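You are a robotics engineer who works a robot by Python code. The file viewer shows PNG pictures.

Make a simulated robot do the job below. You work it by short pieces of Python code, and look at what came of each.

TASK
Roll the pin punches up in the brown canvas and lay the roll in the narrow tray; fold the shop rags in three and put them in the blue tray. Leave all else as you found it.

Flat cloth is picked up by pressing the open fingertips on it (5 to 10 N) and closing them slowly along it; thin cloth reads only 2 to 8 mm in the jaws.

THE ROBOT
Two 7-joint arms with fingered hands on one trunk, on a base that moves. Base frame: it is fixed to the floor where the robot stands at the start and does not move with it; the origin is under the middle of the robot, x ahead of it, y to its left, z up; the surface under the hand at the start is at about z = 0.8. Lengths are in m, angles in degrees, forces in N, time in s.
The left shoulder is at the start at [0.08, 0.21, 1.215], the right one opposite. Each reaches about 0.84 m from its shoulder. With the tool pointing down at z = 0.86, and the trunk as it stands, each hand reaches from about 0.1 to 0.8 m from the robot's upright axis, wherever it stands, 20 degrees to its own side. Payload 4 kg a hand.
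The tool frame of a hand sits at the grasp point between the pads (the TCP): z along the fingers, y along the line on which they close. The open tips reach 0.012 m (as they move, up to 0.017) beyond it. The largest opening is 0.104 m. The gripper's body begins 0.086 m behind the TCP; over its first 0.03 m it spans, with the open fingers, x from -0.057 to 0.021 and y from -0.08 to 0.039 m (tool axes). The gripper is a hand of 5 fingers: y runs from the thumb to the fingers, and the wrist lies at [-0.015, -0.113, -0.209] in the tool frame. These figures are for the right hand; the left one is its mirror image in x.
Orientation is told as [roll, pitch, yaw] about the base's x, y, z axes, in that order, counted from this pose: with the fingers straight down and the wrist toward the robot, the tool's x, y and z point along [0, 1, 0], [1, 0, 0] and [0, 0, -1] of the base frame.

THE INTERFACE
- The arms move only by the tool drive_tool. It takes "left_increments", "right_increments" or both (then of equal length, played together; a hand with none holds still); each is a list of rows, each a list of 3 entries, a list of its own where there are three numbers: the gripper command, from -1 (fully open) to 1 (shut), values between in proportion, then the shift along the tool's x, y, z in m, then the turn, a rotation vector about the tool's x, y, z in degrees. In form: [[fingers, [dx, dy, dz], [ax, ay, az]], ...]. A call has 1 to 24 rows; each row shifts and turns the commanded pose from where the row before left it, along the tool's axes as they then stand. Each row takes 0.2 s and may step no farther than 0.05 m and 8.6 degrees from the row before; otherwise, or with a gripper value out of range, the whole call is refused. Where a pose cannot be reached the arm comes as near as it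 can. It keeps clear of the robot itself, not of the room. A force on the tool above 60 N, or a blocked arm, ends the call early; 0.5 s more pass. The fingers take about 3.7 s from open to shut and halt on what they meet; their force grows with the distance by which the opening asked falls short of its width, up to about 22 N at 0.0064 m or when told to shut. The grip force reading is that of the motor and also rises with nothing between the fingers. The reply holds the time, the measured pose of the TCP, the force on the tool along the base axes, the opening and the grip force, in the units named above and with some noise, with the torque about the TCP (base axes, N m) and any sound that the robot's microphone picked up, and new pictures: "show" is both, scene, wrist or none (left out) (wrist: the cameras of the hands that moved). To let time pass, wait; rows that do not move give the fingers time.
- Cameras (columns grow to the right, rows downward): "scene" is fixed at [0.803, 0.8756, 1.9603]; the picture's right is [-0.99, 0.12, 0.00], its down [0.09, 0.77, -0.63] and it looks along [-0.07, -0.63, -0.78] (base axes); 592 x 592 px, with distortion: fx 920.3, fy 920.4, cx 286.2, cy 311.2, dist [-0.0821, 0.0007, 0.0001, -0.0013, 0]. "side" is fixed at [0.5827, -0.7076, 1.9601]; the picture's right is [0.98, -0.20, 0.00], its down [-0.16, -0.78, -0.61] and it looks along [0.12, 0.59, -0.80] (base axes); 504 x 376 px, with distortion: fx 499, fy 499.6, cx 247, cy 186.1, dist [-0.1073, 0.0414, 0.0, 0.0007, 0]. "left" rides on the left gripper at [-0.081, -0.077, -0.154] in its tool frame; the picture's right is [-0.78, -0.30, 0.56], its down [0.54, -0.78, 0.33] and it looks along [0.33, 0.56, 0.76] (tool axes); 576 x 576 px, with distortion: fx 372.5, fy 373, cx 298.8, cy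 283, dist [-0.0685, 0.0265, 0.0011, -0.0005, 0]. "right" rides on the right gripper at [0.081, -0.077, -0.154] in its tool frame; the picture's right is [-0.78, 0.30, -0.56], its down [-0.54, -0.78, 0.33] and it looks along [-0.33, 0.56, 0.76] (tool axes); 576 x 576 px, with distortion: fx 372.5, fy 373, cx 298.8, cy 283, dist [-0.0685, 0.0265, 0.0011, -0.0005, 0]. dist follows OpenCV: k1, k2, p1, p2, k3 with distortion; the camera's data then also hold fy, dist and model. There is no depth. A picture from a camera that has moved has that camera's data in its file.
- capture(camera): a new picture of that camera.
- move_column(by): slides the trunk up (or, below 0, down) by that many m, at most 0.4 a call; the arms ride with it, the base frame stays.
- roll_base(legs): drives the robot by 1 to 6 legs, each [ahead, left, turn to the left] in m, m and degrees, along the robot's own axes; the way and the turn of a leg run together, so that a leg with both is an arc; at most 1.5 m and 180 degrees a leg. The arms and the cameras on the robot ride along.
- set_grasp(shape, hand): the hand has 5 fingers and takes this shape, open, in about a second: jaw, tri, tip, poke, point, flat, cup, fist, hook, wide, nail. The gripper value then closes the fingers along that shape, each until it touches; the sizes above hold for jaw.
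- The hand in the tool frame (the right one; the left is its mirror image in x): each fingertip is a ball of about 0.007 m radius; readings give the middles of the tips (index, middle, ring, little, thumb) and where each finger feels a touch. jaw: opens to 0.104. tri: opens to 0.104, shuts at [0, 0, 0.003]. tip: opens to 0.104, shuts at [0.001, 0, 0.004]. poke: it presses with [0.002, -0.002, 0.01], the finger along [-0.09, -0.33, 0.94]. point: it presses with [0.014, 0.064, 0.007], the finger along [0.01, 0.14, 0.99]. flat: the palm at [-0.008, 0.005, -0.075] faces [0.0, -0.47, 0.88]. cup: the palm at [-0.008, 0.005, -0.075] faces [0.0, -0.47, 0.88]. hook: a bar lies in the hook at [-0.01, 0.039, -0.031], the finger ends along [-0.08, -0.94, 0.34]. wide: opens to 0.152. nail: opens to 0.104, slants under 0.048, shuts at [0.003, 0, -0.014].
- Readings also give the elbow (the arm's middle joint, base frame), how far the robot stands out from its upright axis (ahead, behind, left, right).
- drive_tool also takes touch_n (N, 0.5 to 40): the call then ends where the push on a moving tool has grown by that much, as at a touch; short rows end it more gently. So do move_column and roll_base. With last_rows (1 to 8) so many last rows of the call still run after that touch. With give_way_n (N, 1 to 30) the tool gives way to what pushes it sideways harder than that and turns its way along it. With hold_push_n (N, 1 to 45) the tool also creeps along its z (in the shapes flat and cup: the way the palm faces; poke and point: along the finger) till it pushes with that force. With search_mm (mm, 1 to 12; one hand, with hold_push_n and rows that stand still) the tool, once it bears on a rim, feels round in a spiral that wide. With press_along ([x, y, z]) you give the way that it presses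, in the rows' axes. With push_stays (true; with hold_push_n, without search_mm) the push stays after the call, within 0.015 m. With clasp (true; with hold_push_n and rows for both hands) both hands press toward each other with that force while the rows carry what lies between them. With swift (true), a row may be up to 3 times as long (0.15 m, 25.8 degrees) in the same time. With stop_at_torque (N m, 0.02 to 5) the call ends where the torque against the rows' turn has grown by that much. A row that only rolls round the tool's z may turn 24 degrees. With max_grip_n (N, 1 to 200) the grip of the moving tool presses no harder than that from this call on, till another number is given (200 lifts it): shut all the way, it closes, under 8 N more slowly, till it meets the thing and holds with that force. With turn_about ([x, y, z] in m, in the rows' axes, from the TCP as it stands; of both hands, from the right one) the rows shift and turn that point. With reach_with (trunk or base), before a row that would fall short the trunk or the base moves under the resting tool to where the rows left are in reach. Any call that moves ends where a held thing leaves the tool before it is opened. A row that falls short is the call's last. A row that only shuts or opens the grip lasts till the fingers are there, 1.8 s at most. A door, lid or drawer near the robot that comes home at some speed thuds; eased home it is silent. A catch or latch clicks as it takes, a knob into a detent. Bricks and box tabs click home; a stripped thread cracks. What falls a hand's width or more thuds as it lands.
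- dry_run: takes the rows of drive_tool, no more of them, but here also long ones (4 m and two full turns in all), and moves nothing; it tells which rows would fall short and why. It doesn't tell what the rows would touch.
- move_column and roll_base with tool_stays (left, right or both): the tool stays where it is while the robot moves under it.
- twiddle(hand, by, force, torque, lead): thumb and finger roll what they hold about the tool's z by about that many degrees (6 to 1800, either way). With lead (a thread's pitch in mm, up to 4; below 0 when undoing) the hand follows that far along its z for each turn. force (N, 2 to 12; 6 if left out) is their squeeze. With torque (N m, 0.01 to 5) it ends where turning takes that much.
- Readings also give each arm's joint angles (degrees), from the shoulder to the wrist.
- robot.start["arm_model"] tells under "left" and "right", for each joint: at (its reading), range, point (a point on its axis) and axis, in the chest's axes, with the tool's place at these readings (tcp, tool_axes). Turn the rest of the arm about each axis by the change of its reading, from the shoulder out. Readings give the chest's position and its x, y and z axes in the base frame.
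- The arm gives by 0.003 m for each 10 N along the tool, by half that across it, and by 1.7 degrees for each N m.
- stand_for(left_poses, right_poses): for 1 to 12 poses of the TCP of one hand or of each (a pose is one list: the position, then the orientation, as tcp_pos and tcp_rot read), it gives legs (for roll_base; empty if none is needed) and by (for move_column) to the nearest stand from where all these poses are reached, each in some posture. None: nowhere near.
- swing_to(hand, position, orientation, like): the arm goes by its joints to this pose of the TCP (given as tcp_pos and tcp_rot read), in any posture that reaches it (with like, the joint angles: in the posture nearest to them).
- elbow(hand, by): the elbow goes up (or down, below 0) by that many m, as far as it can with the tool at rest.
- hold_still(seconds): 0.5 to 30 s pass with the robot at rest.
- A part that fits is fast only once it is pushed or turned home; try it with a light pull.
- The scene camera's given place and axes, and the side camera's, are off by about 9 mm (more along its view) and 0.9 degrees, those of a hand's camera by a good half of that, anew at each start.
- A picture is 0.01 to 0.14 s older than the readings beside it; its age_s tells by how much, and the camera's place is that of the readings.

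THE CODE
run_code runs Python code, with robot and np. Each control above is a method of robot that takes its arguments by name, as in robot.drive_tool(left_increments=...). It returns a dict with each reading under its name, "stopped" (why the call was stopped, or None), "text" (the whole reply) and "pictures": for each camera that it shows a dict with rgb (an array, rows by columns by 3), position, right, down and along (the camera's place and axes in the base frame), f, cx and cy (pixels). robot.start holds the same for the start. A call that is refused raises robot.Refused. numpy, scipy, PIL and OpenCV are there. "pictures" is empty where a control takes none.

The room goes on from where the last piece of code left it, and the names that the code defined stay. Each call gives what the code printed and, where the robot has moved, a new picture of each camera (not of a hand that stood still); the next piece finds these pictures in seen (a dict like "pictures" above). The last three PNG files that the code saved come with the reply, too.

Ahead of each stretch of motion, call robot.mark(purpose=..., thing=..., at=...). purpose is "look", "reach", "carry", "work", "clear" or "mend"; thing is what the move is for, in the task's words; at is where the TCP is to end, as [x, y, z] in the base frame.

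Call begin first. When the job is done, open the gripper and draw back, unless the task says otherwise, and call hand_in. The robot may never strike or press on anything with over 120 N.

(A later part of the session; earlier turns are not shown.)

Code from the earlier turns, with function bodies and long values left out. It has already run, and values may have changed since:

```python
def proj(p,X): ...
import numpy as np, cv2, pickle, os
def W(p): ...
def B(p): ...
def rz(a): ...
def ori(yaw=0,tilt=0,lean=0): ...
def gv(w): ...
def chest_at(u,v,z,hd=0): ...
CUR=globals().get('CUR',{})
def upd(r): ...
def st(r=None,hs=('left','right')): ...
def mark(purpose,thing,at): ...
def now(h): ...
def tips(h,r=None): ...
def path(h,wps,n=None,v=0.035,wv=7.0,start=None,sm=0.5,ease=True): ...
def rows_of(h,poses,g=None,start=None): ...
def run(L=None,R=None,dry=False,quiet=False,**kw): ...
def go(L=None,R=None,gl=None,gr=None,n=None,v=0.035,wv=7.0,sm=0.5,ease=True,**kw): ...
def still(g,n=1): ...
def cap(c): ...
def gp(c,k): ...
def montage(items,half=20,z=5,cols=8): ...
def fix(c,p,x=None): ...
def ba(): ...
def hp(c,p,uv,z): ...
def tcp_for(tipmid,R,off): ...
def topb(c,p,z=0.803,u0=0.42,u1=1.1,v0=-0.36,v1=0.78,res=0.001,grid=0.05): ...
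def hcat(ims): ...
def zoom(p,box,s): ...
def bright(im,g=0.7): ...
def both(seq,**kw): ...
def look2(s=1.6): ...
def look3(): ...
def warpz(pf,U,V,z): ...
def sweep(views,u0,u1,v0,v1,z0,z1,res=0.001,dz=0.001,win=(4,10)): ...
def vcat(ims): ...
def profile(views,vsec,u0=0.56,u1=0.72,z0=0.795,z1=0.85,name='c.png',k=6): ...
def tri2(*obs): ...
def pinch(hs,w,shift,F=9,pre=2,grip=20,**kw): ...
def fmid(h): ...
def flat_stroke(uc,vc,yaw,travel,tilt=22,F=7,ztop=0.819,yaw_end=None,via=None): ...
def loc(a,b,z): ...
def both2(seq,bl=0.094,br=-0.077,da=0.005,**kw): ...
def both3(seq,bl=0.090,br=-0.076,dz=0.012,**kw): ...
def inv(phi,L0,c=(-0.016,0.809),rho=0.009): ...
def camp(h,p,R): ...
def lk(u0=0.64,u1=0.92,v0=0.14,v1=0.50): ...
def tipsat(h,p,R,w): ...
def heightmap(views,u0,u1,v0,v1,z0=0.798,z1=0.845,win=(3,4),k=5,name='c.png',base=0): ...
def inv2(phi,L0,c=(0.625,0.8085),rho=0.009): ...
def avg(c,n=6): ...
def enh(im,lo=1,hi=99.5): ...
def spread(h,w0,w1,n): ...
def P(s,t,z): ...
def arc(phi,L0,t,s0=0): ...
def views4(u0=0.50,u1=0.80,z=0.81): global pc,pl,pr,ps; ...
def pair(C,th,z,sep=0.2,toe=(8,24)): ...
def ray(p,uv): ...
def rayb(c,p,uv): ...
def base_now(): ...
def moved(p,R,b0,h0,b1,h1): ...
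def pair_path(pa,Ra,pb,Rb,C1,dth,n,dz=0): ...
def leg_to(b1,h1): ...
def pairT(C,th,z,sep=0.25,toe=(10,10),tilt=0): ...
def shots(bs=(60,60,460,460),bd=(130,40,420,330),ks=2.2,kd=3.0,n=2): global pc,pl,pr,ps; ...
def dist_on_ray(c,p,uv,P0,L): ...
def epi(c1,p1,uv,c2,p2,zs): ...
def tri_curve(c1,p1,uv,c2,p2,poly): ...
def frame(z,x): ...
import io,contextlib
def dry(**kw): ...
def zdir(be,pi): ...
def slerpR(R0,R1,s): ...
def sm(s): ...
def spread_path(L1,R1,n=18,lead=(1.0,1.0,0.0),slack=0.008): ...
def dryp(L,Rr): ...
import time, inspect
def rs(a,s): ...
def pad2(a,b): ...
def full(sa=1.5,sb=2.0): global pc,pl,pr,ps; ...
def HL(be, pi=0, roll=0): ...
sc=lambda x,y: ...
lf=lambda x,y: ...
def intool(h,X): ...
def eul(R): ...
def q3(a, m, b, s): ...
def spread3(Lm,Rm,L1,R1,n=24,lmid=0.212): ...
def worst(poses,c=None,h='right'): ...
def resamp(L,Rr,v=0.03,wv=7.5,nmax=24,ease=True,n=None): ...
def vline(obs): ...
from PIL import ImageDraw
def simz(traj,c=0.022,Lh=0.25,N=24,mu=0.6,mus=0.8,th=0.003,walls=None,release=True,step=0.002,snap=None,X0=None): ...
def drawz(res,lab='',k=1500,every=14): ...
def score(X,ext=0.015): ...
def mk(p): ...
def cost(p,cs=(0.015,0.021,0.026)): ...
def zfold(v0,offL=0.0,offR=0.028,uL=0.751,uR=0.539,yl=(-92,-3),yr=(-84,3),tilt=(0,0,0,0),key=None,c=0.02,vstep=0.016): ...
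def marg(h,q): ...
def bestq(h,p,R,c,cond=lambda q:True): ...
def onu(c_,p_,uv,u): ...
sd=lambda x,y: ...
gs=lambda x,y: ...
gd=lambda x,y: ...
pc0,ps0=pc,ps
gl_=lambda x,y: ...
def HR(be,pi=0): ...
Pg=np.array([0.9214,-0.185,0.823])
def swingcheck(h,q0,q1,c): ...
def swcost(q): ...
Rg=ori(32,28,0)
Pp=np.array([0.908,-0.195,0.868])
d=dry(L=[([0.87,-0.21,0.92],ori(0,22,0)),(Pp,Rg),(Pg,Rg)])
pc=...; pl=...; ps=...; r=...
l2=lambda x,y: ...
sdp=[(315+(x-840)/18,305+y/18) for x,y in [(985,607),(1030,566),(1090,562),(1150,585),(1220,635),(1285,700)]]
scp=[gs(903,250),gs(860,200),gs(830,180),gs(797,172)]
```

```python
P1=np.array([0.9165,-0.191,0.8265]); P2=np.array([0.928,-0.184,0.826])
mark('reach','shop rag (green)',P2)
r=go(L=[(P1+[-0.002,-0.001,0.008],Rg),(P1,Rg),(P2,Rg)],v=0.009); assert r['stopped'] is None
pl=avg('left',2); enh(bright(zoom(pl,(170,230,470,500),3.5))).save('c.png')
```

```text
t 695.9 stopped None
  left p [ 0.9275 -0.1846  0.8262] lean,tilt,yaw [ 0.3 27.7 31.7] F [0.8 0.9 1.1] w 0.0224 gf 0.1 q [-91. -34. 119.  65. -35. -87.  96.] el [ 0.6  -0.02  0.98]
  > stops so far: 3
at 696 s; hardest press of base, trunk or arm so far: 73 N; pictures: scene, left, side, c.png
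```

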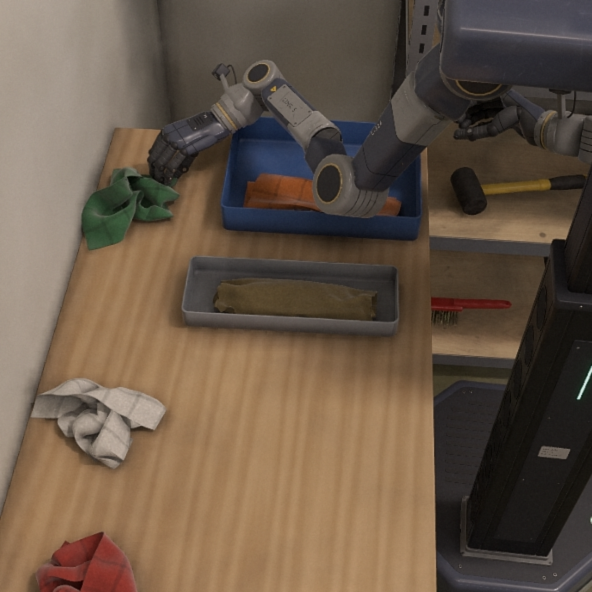

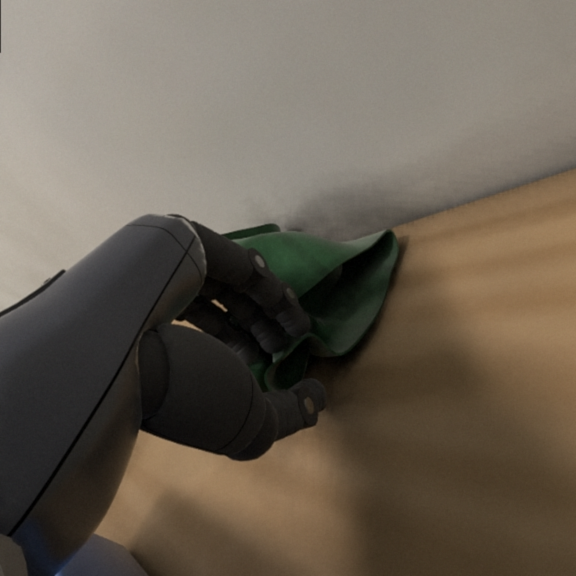

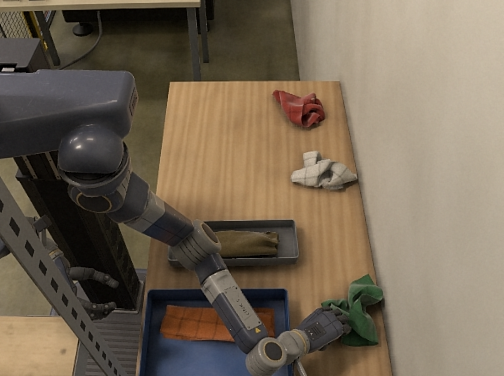

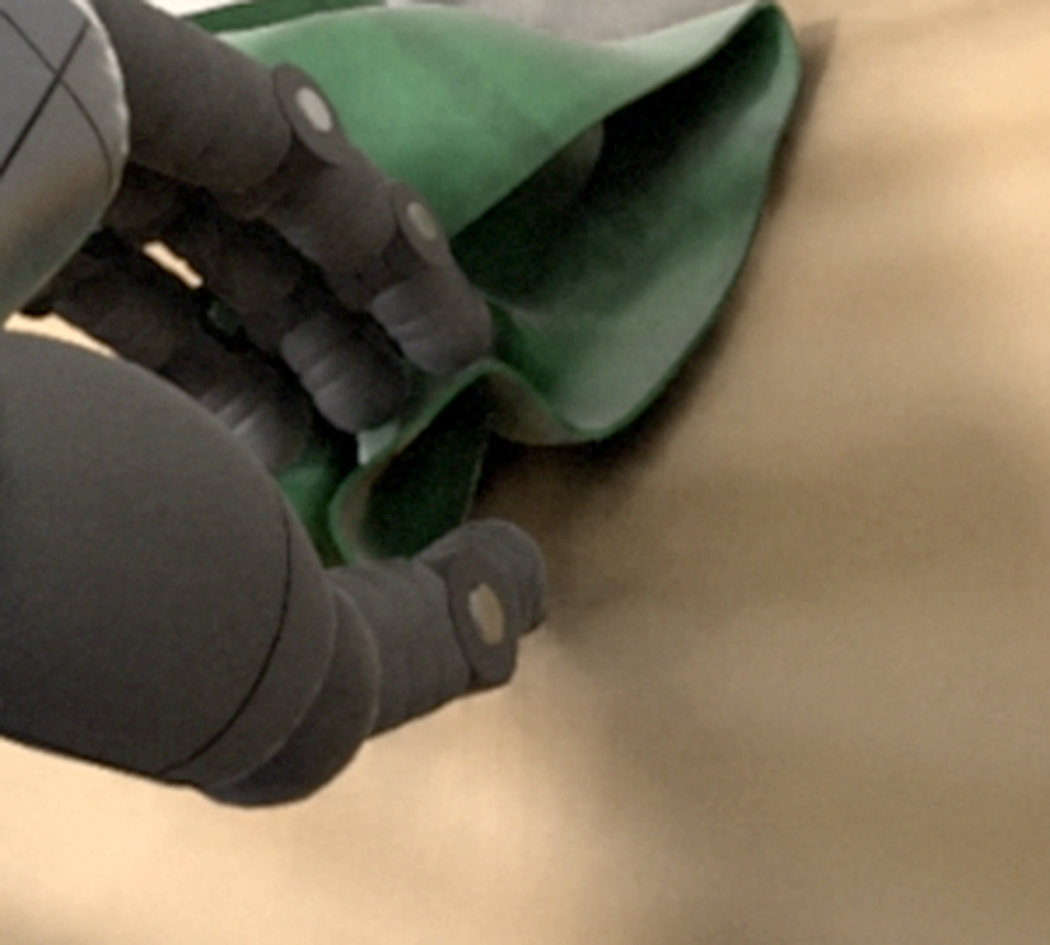

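```python
r=run([[1.0,[0,0.002,0.001],[0,0,0]],[1.0,[0,0.002,0.0],[0,0,0]]]+still(1.0,2),None,max_grip_n=16); assert r['stopped'] is None
pl=cap('left'); a=enh(bright(zoom(pl,(170,230,470,500),3)))
p,R=now('left'); mark('carry','shop rag (green)',p+[-0.015,-0.005,0.06])
r=go(L=[(p+[-0.015,-0.005,0.06],ori(25,24,0))],n=5); assert r['stopped'] is None
pl=cap('left'); hcat([a,enh(bright(zoom(pl,(170,230,470,500),3)))]).save('c.png')
```

```text
t 697.2 stopped None
  left p [ 0.9311 -0.1821  0.8273] lean,tilt,yaw [ 0.3 27.7 31.8] F [-0.   1.2  0.6] w 0.0 gf 0.1 q [-91. -34. 119.  65. -35. -87.  95.] el [ 0.6  -0.01  0.98]
  > stops so far: 3
t 699.3 stopped None
  left p [ 0.9152 -0.1866  0.8869] lean,tilt,yaw [-0.1 24.2 25. ] F [-0.9  2.3 -0.4] w 0.0 gf 15.8 q [-83. -32. 118.  83. -32. -89.  80.] el [0.59 0.01 0.97]
  > stops so far: 3
at 699 s; hardest press of base, trunk or arm so far: 73 N; pictures: scene, left, side, c.png
```

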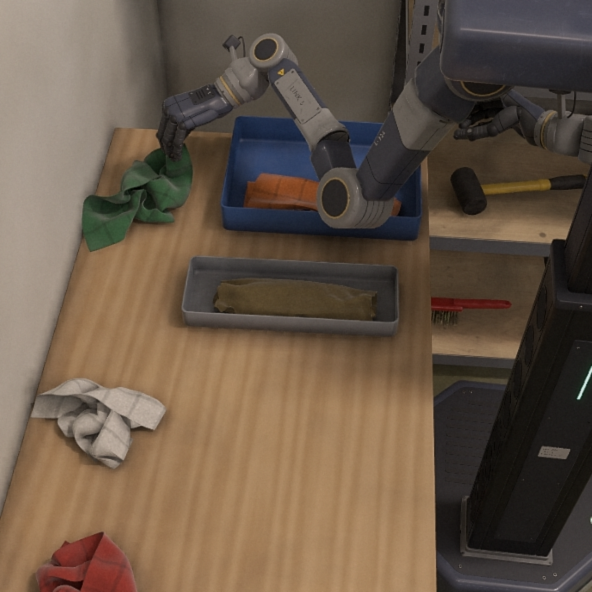

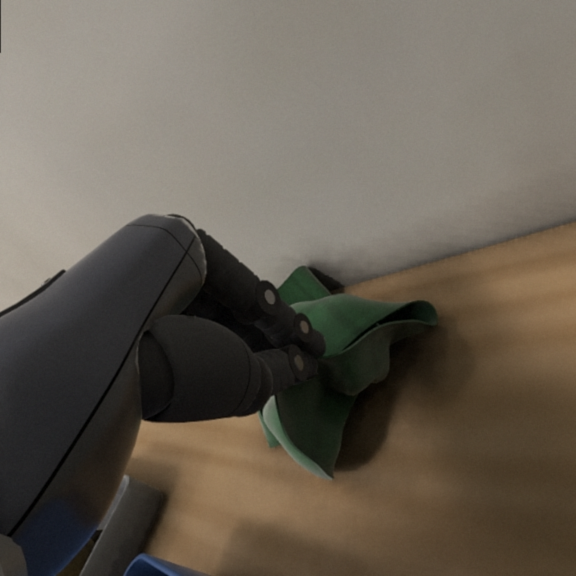

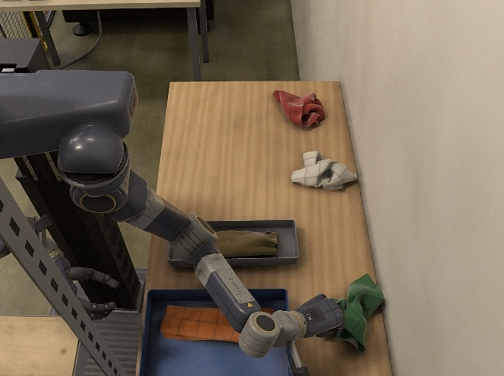

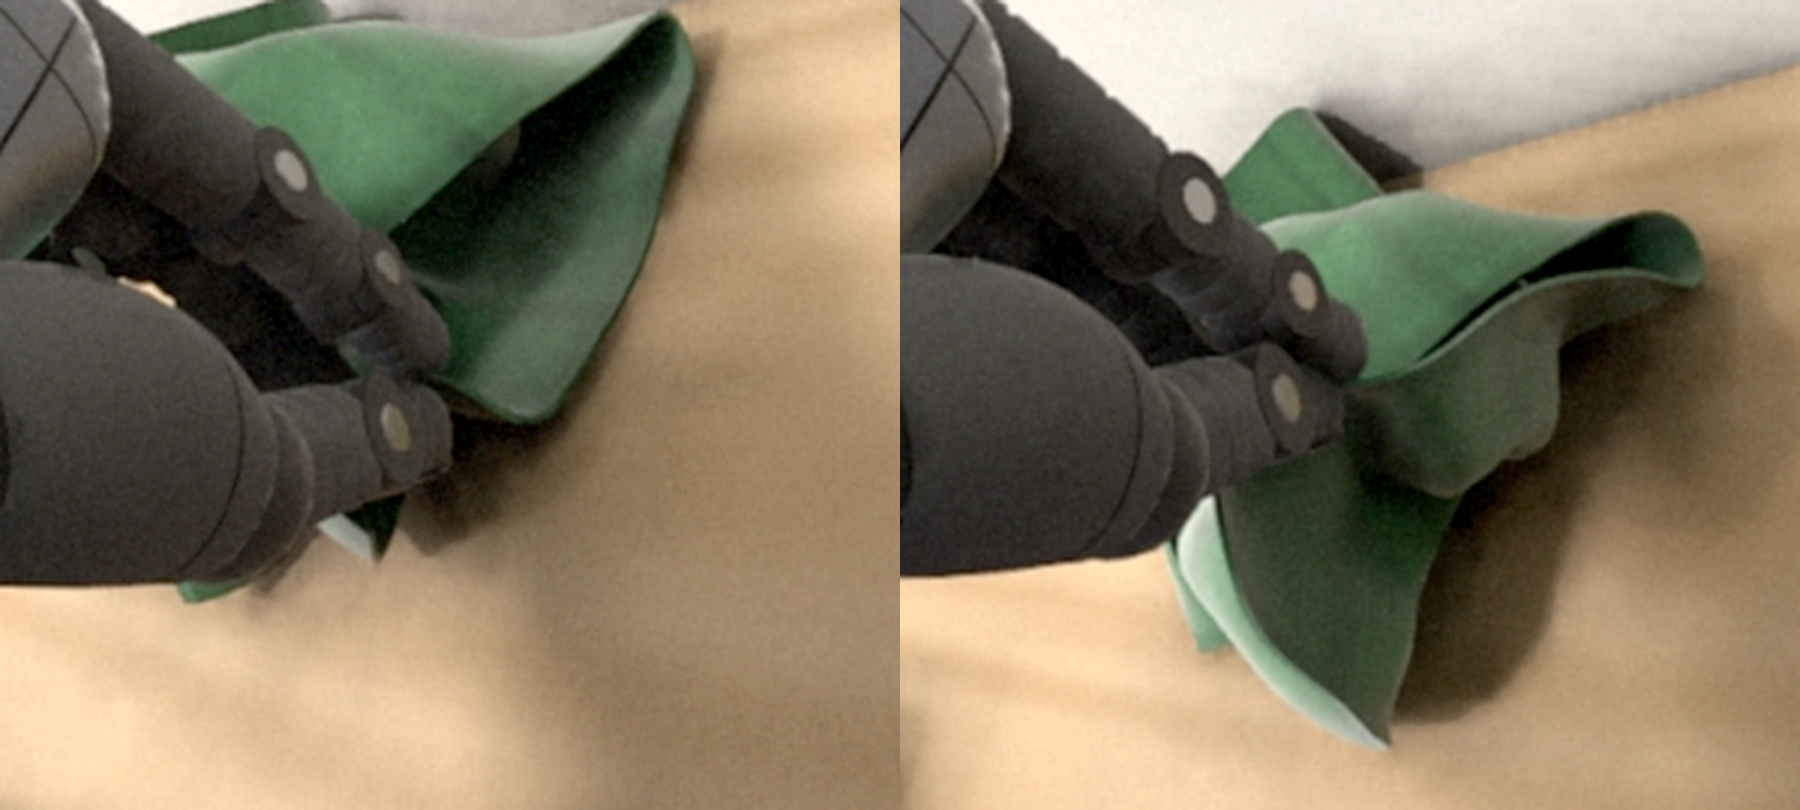

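```python
b0,h0=base_now()
for z in (1.38,1.43):
  c_=chest_at(b0[0],b0[1]-0.004,z,h0); print('chest',z)
  for P_ in [(0.64,-0.21,1.18),(0.60,-0.17,1.19)]:
    print(' left',P_)
    for tilt,lean in [(0,0),(0,25),(25,0),(25,25),(50,0),(50,25)]:
        print('   ',(tilt,lean),[round(bestq('left',np.array(P_),ori(yaw,tilt,lean),c_,lambda q:q[1]<0)[0]) for yaw in (-100,-125,-150,-175,-200)])
  for P_ in [(0.62,-0.21,0.96),(0.56,-0.17,0.97)]:
    for pi in (0,15):
        print(' right',P_,pi,[(round(bestq('right',np.array(P_),HR(b,pi),c_)[0]),worst([(np.array(P_),HR(b,pi))],c_).round(2)[0].item()) for b in (80,55,30,5,-20)])
```

```text
chest 1.38
 left (0.64, -0.21, 1.18)
    (0, 0) [13, 10, 5, -99, -99]
    (0, 25) [5, 16, 13, 7, -99]
    (25, 0) [25, 18, 9, -99, -99]
    (25, 25) [9, 25, 16, 6, -99]
    (50, 0) [32, 23, 7, -99, -99]
    (50, 25) [21, 32, 18, 5, -99]
 left (0.6, -0.17, 1.19)
    (0, 0) [13, 9, 2, -99, -99]
    (0, 25) [-99, 7, 12, 4, 0]
    (25, 0) [17, 16, 7, -99, -99]
    (25, 25) [2, 18, 16, 5, -99]
    (50, 0) [28, 19, 8, -99, -99]
    (50, 25) [17, 27, 16, 6, -99]
 right (0.62, -0.21, 0.96) 0 [(-99, -0.2), (-99, -0.16), (-99, -0.14), (11, -0.13), (-99, -0.01)]
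 right (0.62, -0.21, 0.96) 15 [(-99, -0.19), (-99, -0.15), (27, -0.21), (36, -0.18), (15, -0.1)]
 right (0.56, -0.17, 0.97) 0 [(-99, -0.18), (-99, -0.18), (37, -0.21), (43, -0.18), (26, -0.1)]
 right (0.56, -0.17, 0.97) 15 [(-99, -0.17), (29, -0.23), (54, -0.24), (58, -0.21), (38, -0.14)]
chest 1.43
 left (0.64, -0.21, 1.18)
    (0, 0) [19, 14, 9, 2, -99]
    (0, 25) [7, 17, 16, 11, 4]
    (25, 0) [28, 21, 11, -99, -99]
    (25, 25) [14, 29, 19, 7, -99]
    (50, 0) [33, 23, 10, -99, -99]
    (50, 25) [29, 31, 18, 5, -99]
 left (0.6, -0.17, 1.19)
    (0, 0) [14, 15, 6, 4, -99]
    (0, 25) [-99, 8, 18, 8, 4]
    (25, 0) [21, 17, 9, 0, -99]
    (25, 25) [8, 22, 17, 8, -99]
    (50, 0) [27, 20, 10, -99, -99]
    (50, 25) [24, 27, 17, 5, -99]
 right (0.62, -0.21, 0.96) 0 [(-99, -0.2), (-99, -0.16), (-99, -0.11), (-99, -0.06), (-99, -0.01)]
 right (0.62, -0.21, 0.96) 15 [(-99, -0.19), (-99, -0.15), (-99, -0.15), (13, -0.14), (-99, -0.01)]
 right (0.56, -0.17, 0.97) 0 [(-99, -0.18), (-99, -0.14), (11, -0.16), (21, -0.13), (-99, -0.02)]
 right (0.56, -0.17, 0.97) 15 [(-99, -0.17), (-99, -0.18), (38, -0.21), (44, -0.18), (27, -0.11)]
at 699 s; hardest press of base, trunk or arm so far: 73 N; pictures: none, as the robot has not moved
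```

```python
mark('carry','shop rag (green)',now('left')[0]+[0,0,0.16])
r=upd(robot.move_column(by=0.16,tool_stays='right')); st(); assert r['stopped'] is None
def mkpath(h,keys,n=120):
    """smooth pose list through (pos,(yaw,tilt,lean)) keys, from the present pose"""
    from scipy.interpolate import CubicSpline, PchipInterpolator
    p0,R0=now(h); e0=eul(R0); e0[0]+=360*np.round((keys[0][1][0]-e0[0])/360)
    Y=np.array([np.r_[p0,e0]]+[np.r_[k[0],k[1]] for k in keys]); d=np.maximum(np.linalg.norm(np.diff(Y[:,:3],axis=0),axis=1)/0.03,np.linalg.norm(np.diff(Y[:,3:],axis=0),axis=1)/7)+1e-6
    t=np.r_[0,np.cumsum(d)]; f_=PchipInterpolator(t,Y) if len(t)>2 else (lambda s:Y[0]+(Y[1]-Y[0])*s/t[-1])
    return [(y[:3],ori(*y[3:])) for y in (f_(s) for s in np.linspace(0,t[-1],n+1)[1:])]
cands={}
for k,(P_,e_) in enumerate([((0.60,-0.21,1.19),(-125,20,20)),((0.61,-0.22,1.19),(-125,20,10)),((0.63,-0.23,1.19),(-125,20,20))]):
    L,_=resamp(mkpath('left',[((0.88,-0.21,1.17),(-20,22,5)),((0.76,-0.24,1.21),(-75,20,10)),(P_,e_)]),None,wv=8.2); cands[k]=L
    f=io.StringIO()
    with contextlib.redirect_stdout(f): r=run(rows_of('left',L),None,dry=True)
    print(k,r['text'].split('\n')[0][:260])
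```

```text
t 702.2 stopped None
  left p [ 0.9157 -0.1872  1.0467] lean,tilt,yaw [-0.1 24.2 25.1] F [0.5 2.9 2.4] w 0.0 gf 15.4 q [-84. -32. 119.  82. -32. -88.  80.] el [0.59 0.   1.13]
  right p [ 0.4308 -0.1486  1.0001] lean,tilt,yaw [ 65.1  -0.3 -90.2] F [0.3 3.5 1.3] w 0.034 gf 0.1 q [  14.   30. -129.   93.  -53.  -56.  170.] el [-0.04 -0.14  1.14]
  > stops so far: 3
rows 19 load 0.98
0 every row is in reach
rows 19 load 0.99
1 every row is in reach
rows 19 load 0.98
2 every row is in reach
at 703 s; hardest press of base, trunk or arm so far: 73 N; pictures: scene, left, side
```

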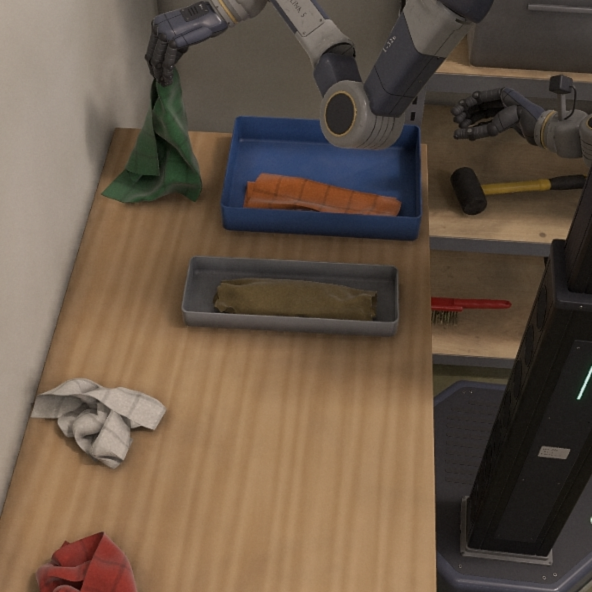

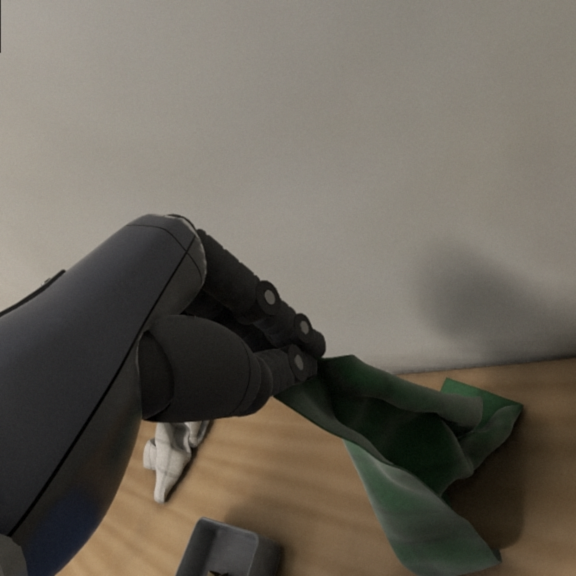

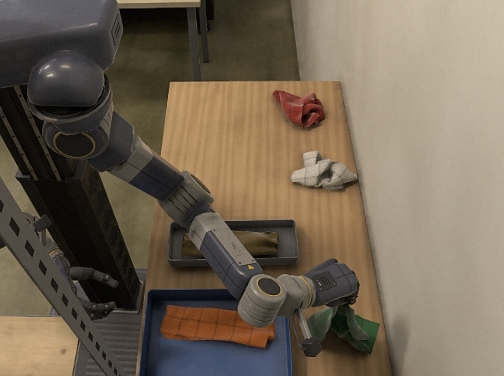

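```python
L=cands[0]; mark('carry','shop rag (green)',L[-1][0])
r=run(rows_of('left',L),None); assert r['stopped'] is None
time.sleep(2.2); full()
```

```text
t 707.6 stopped None
  left p [ 0.5993 -0.2091  1.1916] lean,tilt,yaw [  20.    20.5 -124.9] F [1.6 1.  1.2] w 0.0 gf 15.9 q [-24. -35. 104. 130.  96. -90. -65.] el [0.5  0.14 1.14]
  > stops so far: 3
at 712 s; hardest press of base, trunk or arm so far: 73 N; pictures: scene, left, side, a.png, b.png
```

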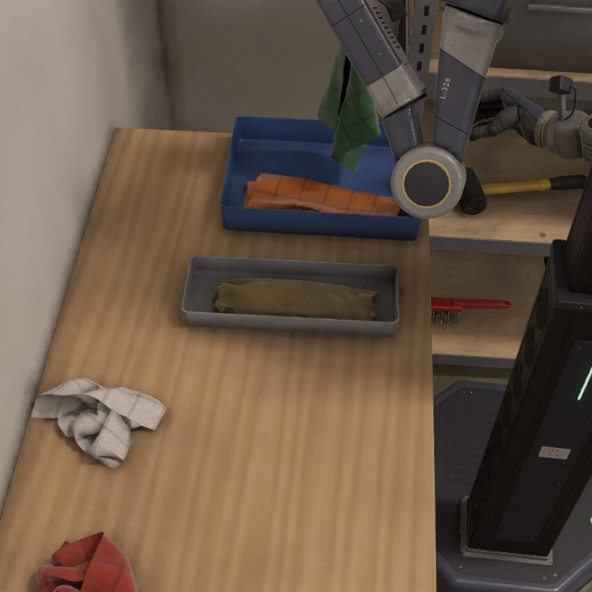

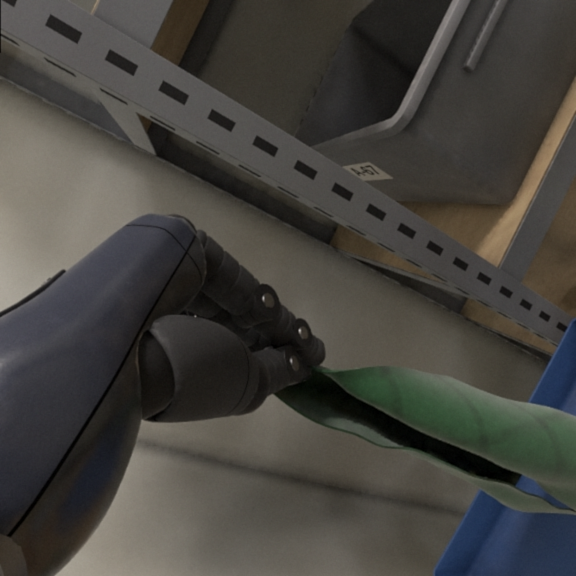

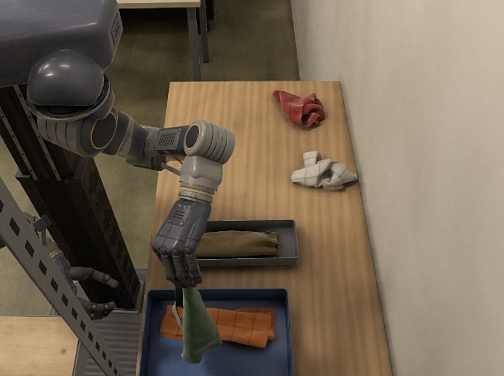

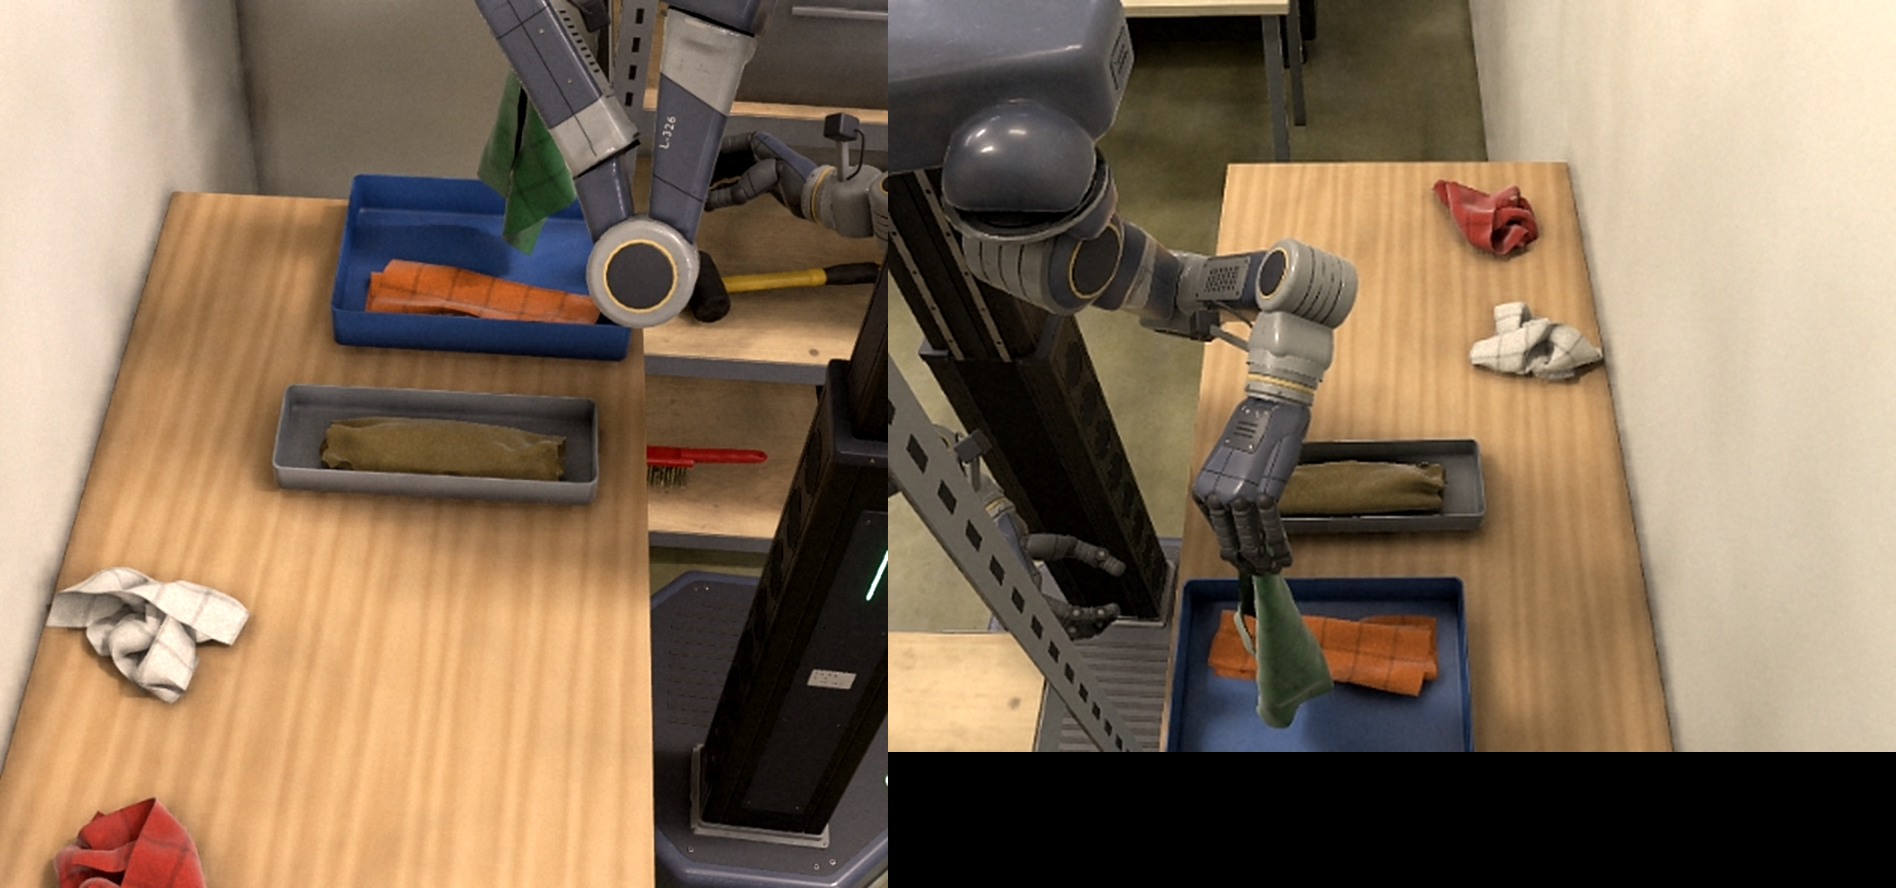

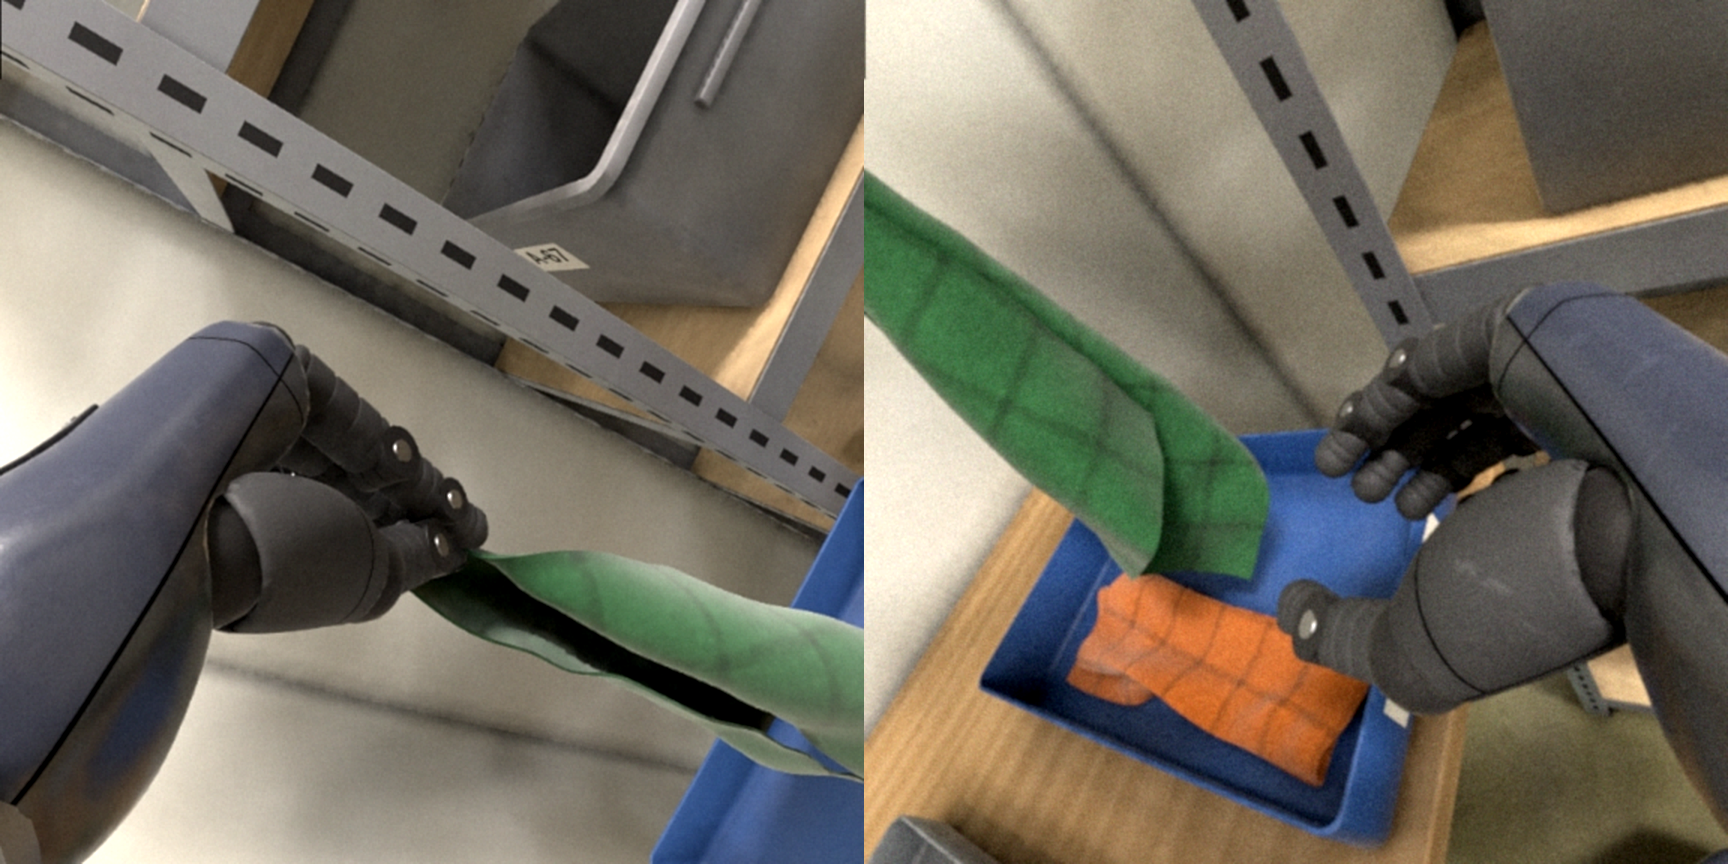

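```python
pc=avg('scene',3); ps=avg('side',4); pr=avg('right',2); pl=avg('left',2)
hcat([enh(bright(zoom(pc,(300,30,400,180),6))),enh(bright(zoom(ps,(155,270,240,376),8.5)))]).save('a.png')
hcat([enh(bright(zoom(pl,(250,320,576,540),3))),enh(bright(zoom(pr,(0,100,300,400),3)))]).save('b.png')
```

```text
at 713 s; hardest press of base, trunk or arm so far: 73 N; pictures: a.png, b.png
```

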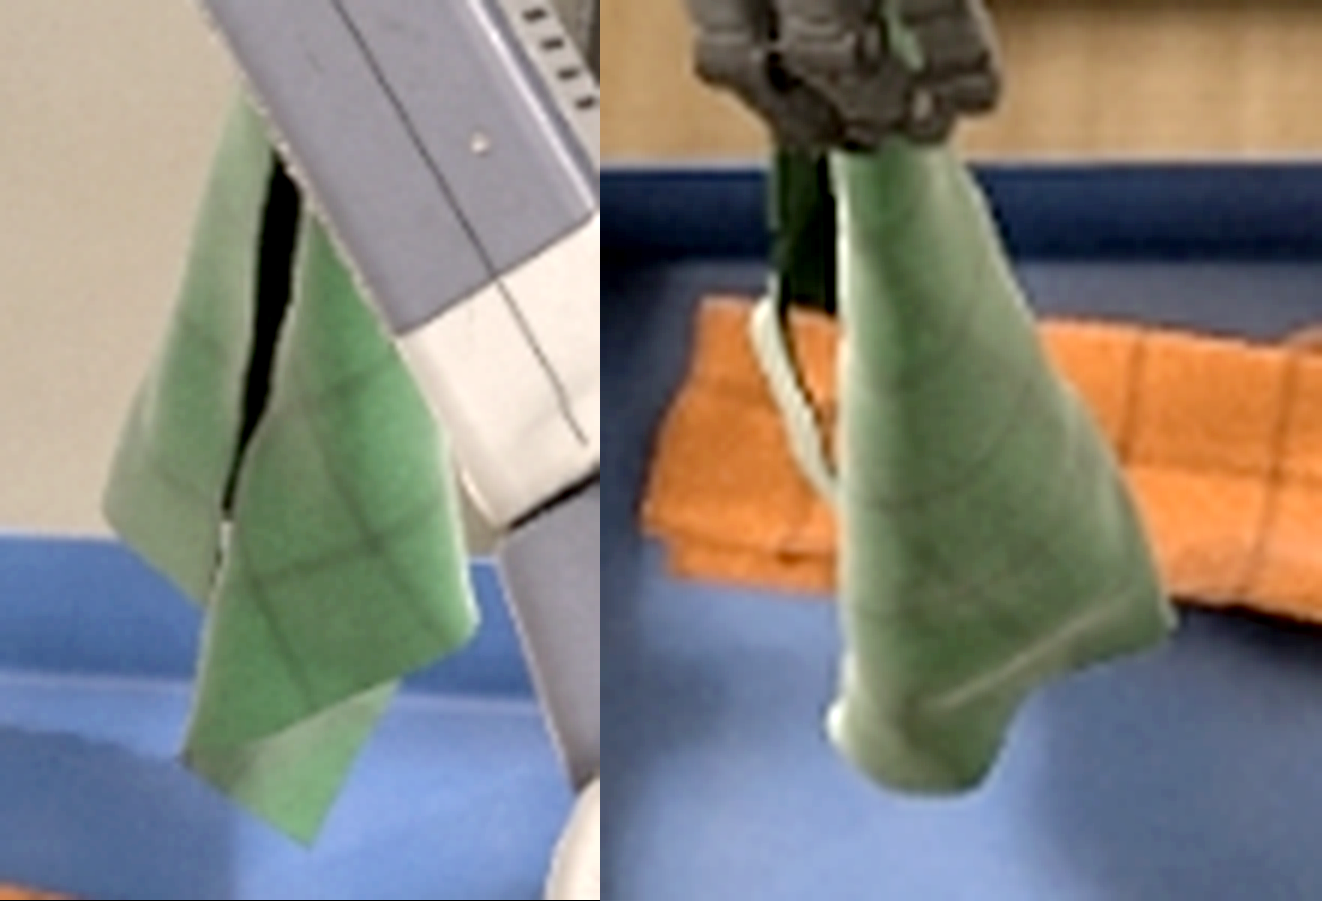

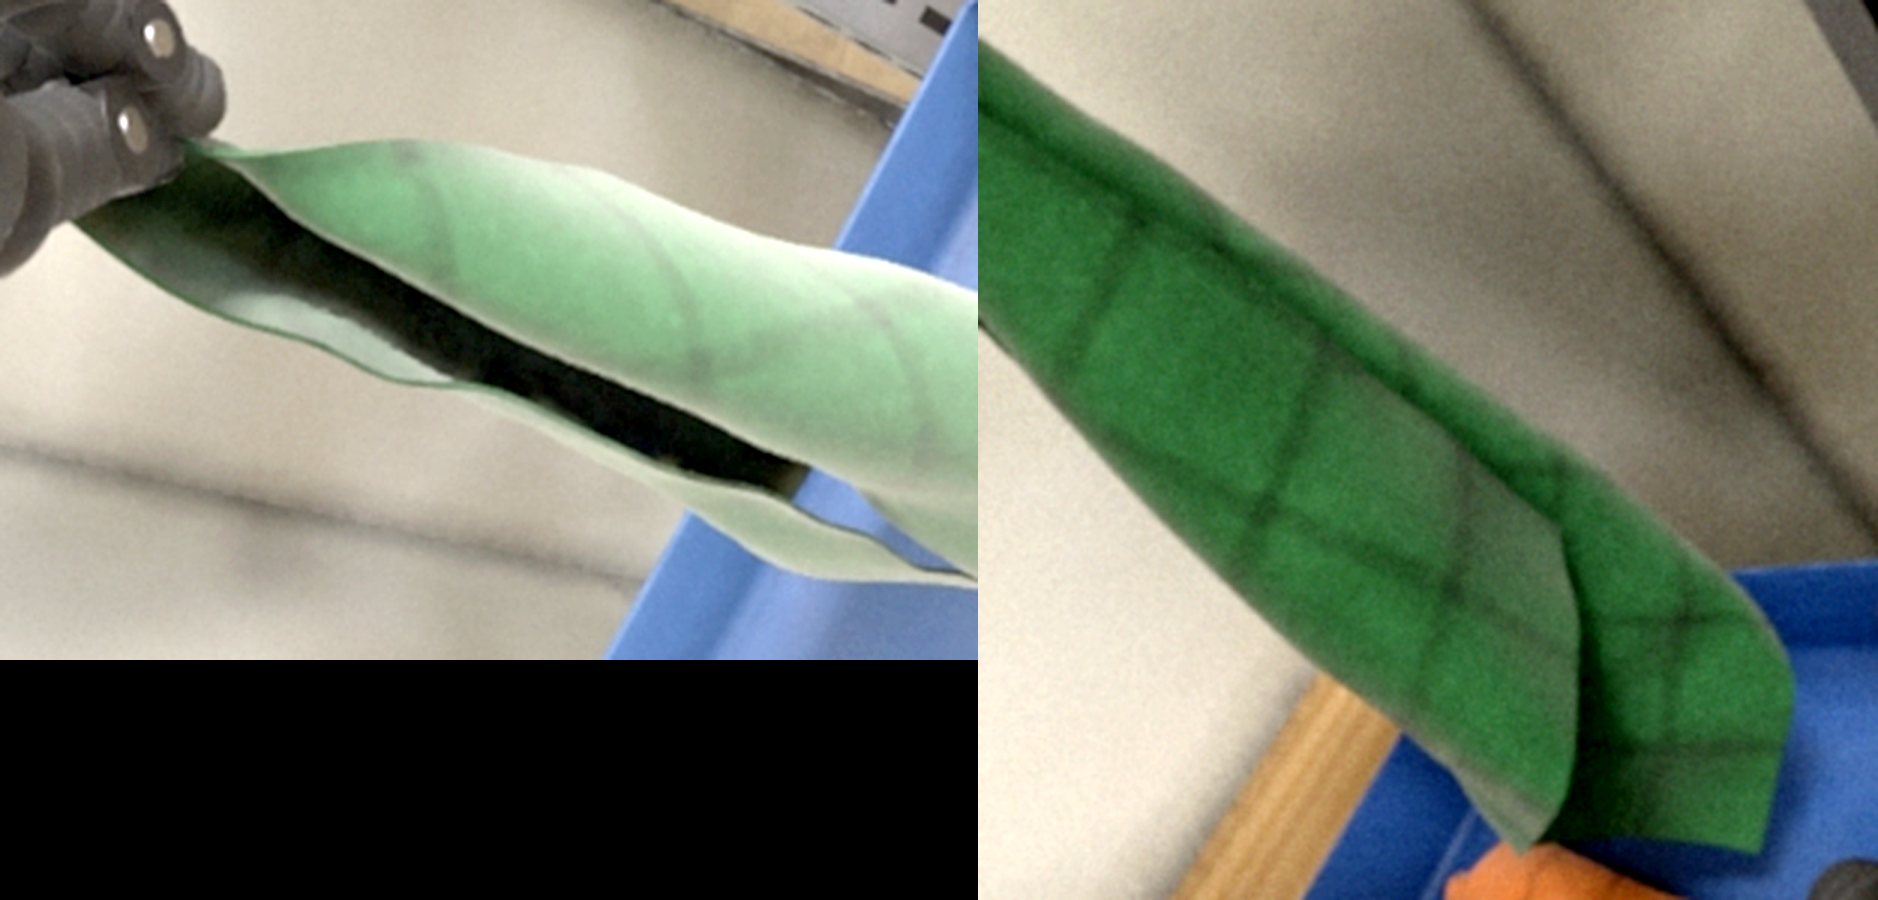

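```python
rz_=lambda x,y:((x-978)/3,100+y/3); s2=lambda x,y:(300+x/6,30+y/6); d2=lambda x,y:(155+(x-600)/8.5,270+y/8.5)
C_,e=tri2(('right',pr,rz_(1560,521)),('scene',pc,s2(478,630))); print('C',C_,e,intool('right',C_))
for nm,a,b in [('edge1',(1465,450),(450,500)),('x11',(1452,590),(378,545)),('bot1',(1578,650),(432,640)),('x21',(1275,500),(308,400)),('fold',(1522,855),(185,760)),('D',(1760,853),(310,848))]:
    print(nm,tri2(('right',pr,rz_(*a)),('scene',pc,s2(*b))))
print('A',tri2(('side',ps,d2(1172,625)),('scene',pc,s2(103,510))))
print(now('left')[0],CUR['left_fingertips'])
```

```text
C [ 0.5545 -0.1924  0.9732] [0.0314, 0.0314] [0.028  0.0432 0.124 ]
edge1 (array([ 0.5628, -0.1966,  1.0065]), [0.0245, 0.0245])
x11 (array([ 0.5837, -0.1843,  0.986 ]), [0.014, 0.014])
bot1 (array([ 0.5679, -0.187 ,  0.9521]), [0.0154, 0.0154])
x21 (array([ 0.604 , -0.1834,  1.0313]), [0.0106, 0.0106])
fold (array([ 0.632 , -0.1617,  0.904 ]), [0.0012, 0.0012])
D (array([ 0.5937, -0.1962,  0.8408]), [0.0011, 0.0011])
A (array([ 0.6607, -0.2361,  0.9334]), [0.0011, 0.0011])
[ 0.5993 -0.2091  1.1916] [[-0.0079, -0.0006, 0.0031], [0.012, 0.0029, 0.0041], [0.0286, 0.0002, -0.0004], [0.0429, 0.0022, -0.0123], [0.0023, -0.0015, 0.0028]]
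at 713 s; hardest press of base, trunk or arm so far: 73 N; pictures: none, as the robot has not moved
```

```python
pL=now('left')[0]
lz=lambda x,y:(250+x/3,320+y/3)
ledge=[lz(*q) for q in [(75,218),(150,285),(230,320),(310,345),(400,382),(470,385),(560,420),(680,470),(780,497),(860,530),(920,570),(978,578)]]
for nm,q in [('C',(1560,521)),('e1',(1465,450)),('e2',(1325,345)),('e3',(1140,210)),('e4',(985,100))]:
    print(nm,tri_curve('right',pr,rz_(*q),'left',pl,ledge), dist_on_ray('right',pr,rz_(*q),pL,0.255) if nm=='C' else '')
im=enh(bright(zoom(ps,(155,270,240,376),8.5))); d=ImageDraw.Draw(im)
for q,col in [((1560,521),'red'),((1465,450),'yellow'),((1578,650),'blue'),((1325,345),'magenta')]:
    o,dd=rayb('right',pr,rz_(*q)); o=np.array(B(fix('right',pr)['position']))
    pts=[np.array(proj(fix('side',ps),W(o+dd*t))).ravel()[:2] for t in np.linspace(0.24,0.38,8)]
    for t,p_ in zip(np.linspace(0.24,0.38,8),pts):
        x,y=(p_[0]-155)*8.5,(p_[1]-270)*8.5; d.ellipse([x-2,y-2,x+2,y+2],fill=col); d.text((x+3,y-10),'%.2f'%t,fill=col)
    print(col,[(o+dd*t).round(3).tolist() for t in (0.28,0.30,0.32,0.34)])
im.save('c.png')
```

```text
C (0.0008, array([ 0.6674, -0.281 ,  0.93  ])) [array([ 0.384, -0.107,  1.101]), array([ 0.641, -0.264,  0.946])]
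e1 (0.0006, array([ 0.6583, -0.2686,  0.981 ])) 
e2 (0.0, array([ 0.6494, -0.2561,  1.0404])) 
e3 (0.0004, array([ 0.6464, -0.2454,  1.0984])) 
e4 (0.0002, array([ 0.6413, -0.2366,  1.1366])) 
red [[0.549, -0.208, 1.002], [0.564, -0.217, 0.992], [0.579, -0.227, 0.983], [0.594, -0.236, 0.974]]
yellow [[0.56, -0.211, 1.026], [0.576, -0.22, 1.019], [0.592, -0.23, 1.012], [0.608, -0.239, 1.004]]
blue [[0.547, -0.185, 0.98], [0.562, -0.193, 0.97], [0.578, -0.2, 0.959], [0.593, -0.208, 0.948]]
magenta [[0.572, -0.212, 1.062], [0.589, -0.222, 1.058], [0.606, -0.232, 1.053], [0.623, -0.241, 1.048]]
at 713 s; hardest press of base, trunk or arm so far: 73 N; pictures: c.png
```

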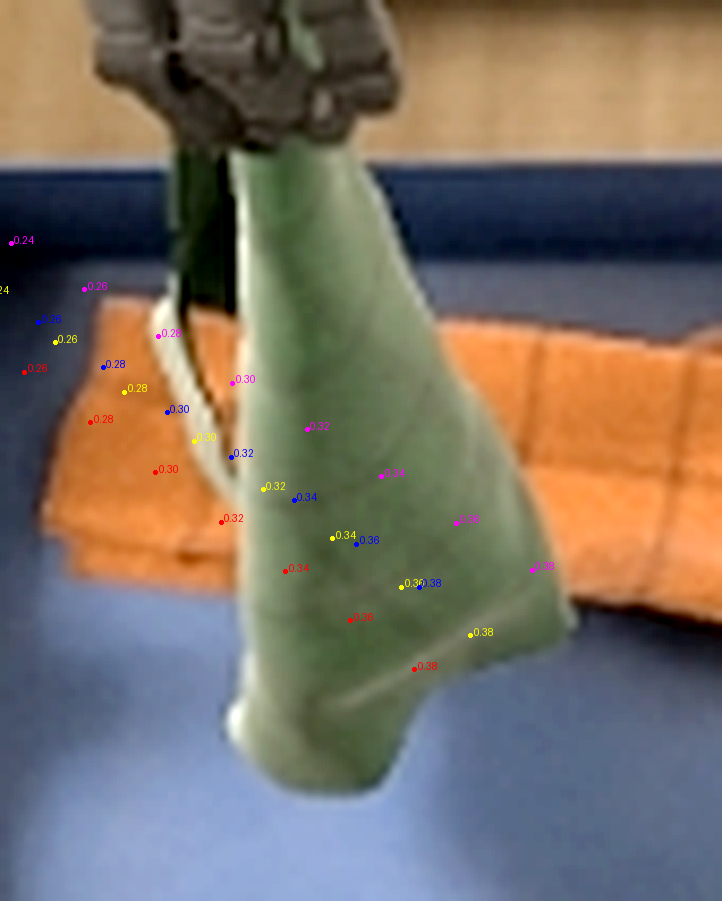

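```python
for (u,v,hd) in [(0.236,0.072,-93.8),(0.24,0.15,-94),(0.242,0.134,-84)]:
  c_=chest_at(u,v-0.004,1.39,hd); print('stand',u,v,hd)
  for P_ in [(0.62,-0.125,1.20),(0.61,-0.17,1.19),(0.57,-0.13,1.20)]:
    E_=np.array(P_)+[-0.04,-0.025,-0.2]
    print('  ',P_,'L',[round(bestq('left',np.array(P_),ori(yaw,55,25),c_,lambda q:q[1]<0)[0]) for yaw in (-135,-150,-165,-180)],'R',[(round(bestq('right',E_,HR(b,12),c_)[0]),worst([(E_,HR(b,12)),(E_-0.06*zdir(b,12),HR(b,12))],c_).min().round(2).item()) for b in (65,50,35,20)])
```

```text
stand 0.236 0.072 -93.8
   (0.62, -0.125, 1.2) L [18, 11, 4, -99] R [(7, -0.22), (37, -0.26), (51, -0.27), (58, -0.26)]
   (0.61, -0.17, 1.19) L [22, 16, 9, 3] R [(-99, -0.19), (26, -0.25), (44, -0.27), (53, -0.26)]
   (0.57, -0.13, 1.2) L [19, 15, 9, 3] R [(29, -0.25), (49, -0.27), (60, -0.28), (67, -0.27)]
stand 0.24 0.15 -94
   (0.62, -0.125, 1.2) L [26, 19, 12, 3] R [(-99, -0.13), (15, -0.17), (39, -0.19), (50, -0.19)]
   (0.61, -0.17, 1.19) L [33, 26, 17, 8] R [(-99, -0.15), (-99, -0.12), (26, -0.18), (41, -0.19)]
   (0.57, -0.13, 1.2) L [29, 24, 18, 10] R [(-99, -0.13), (31, -0.19), (49, -0.2), (59, -0.2)]
stand 0.242 0.134 -84
   (0.62, -0.125, 1.2) L [29, 23, 15, 6] R [(5, -0.19), (37, -0.24), (52, -0.25), (59, -0.24)]
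   (0.61, -0.17, 1.19) L [36, 28, 20, 11] R [(-99, -0.18), (24, -0.23), (44, -0.25), (54, -0.24)]
   (0.57, -0.13, 1.2) L [30, 27, 20, 13] R [(27, -0.23), (48, -0.25), (61, -0.26), (68, -0.25)]
at 713 s; hardest press of base, trunk or arm so far: 73 N; pictures: none, as the robot has not moved
```

```python
mark('carry','shop rag (green)',[0.60,-0.14,1.20])
r=upd(robot.roll_base(legs=[leg_to(np.array([0.24,0.135]),-89)])); st(); print(base_now()); assert r['stopped'] is None
TL=([0.60,-0.14,1.205],ori(-152,55,25)); TR=([0.485,-0.195,1.02],HR(30,14))
d=dry(L=[TL],R=[TR]); print(d, worst(path('right',[TR])).min().round(3))
if d=='OK':
    r=go(L=[TL],R=[TR],wv=5,v=0.02); assert r['stopped'] is None
    time.sleep(2.2); full()
```

```text
t 715.0 stopped None
  left p [ 0.6274 -0.1101  1.1919] lean,tilt,yaw [  20.1   20.3 -120.3] F [1.2 1.6 0.6] w 0.0 gf 15.8 q [-25. -35. 104. 130.  96. -90. -65.] el [0.5  0.22 1.14]
  right p [ 0.4534 -0.0643  1.0008] lean,tilt,yaw [ 65.1  -0.2 -85.4] F [-2.   2.3  3.7] w 0.034 gf 0.0 q [  14.   30. -129.   93.  -53.  -56.  170.] el [-0.02 -0.1   1.14]
  > stops so far: 3
(array([0.2405, 0.1412]), -89.0)
OK -0.231
t 718.4 stopped None
  left p [ 0.6003 -0.1434  1.2043] lean,tilt,yaw [  24.7   54.7 -151.7] F [ 1.7  1.3 -1.6] w 0.0 gf 16.0 q [ -40.  -28.  105.  100.  126. -100.  -87.] el [0.52 0.18 1.12]
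  right p [ 0.4853 -0.1974  1.0187] lean,tilt,yaw [ 75.8  -0.3 -59.9] F [-1.7  3.8  4.3] w 0.034 gf 0.0 q [ 13.  27. -82.  68. -52.  20. 156.] el [-0.01 -0.07  1.12]
  > stops so far: 3
at 723 s; hardest press of base, trunk or arm so far: 73 N; pictures: scene, right, left, side, a.png, b.png
```

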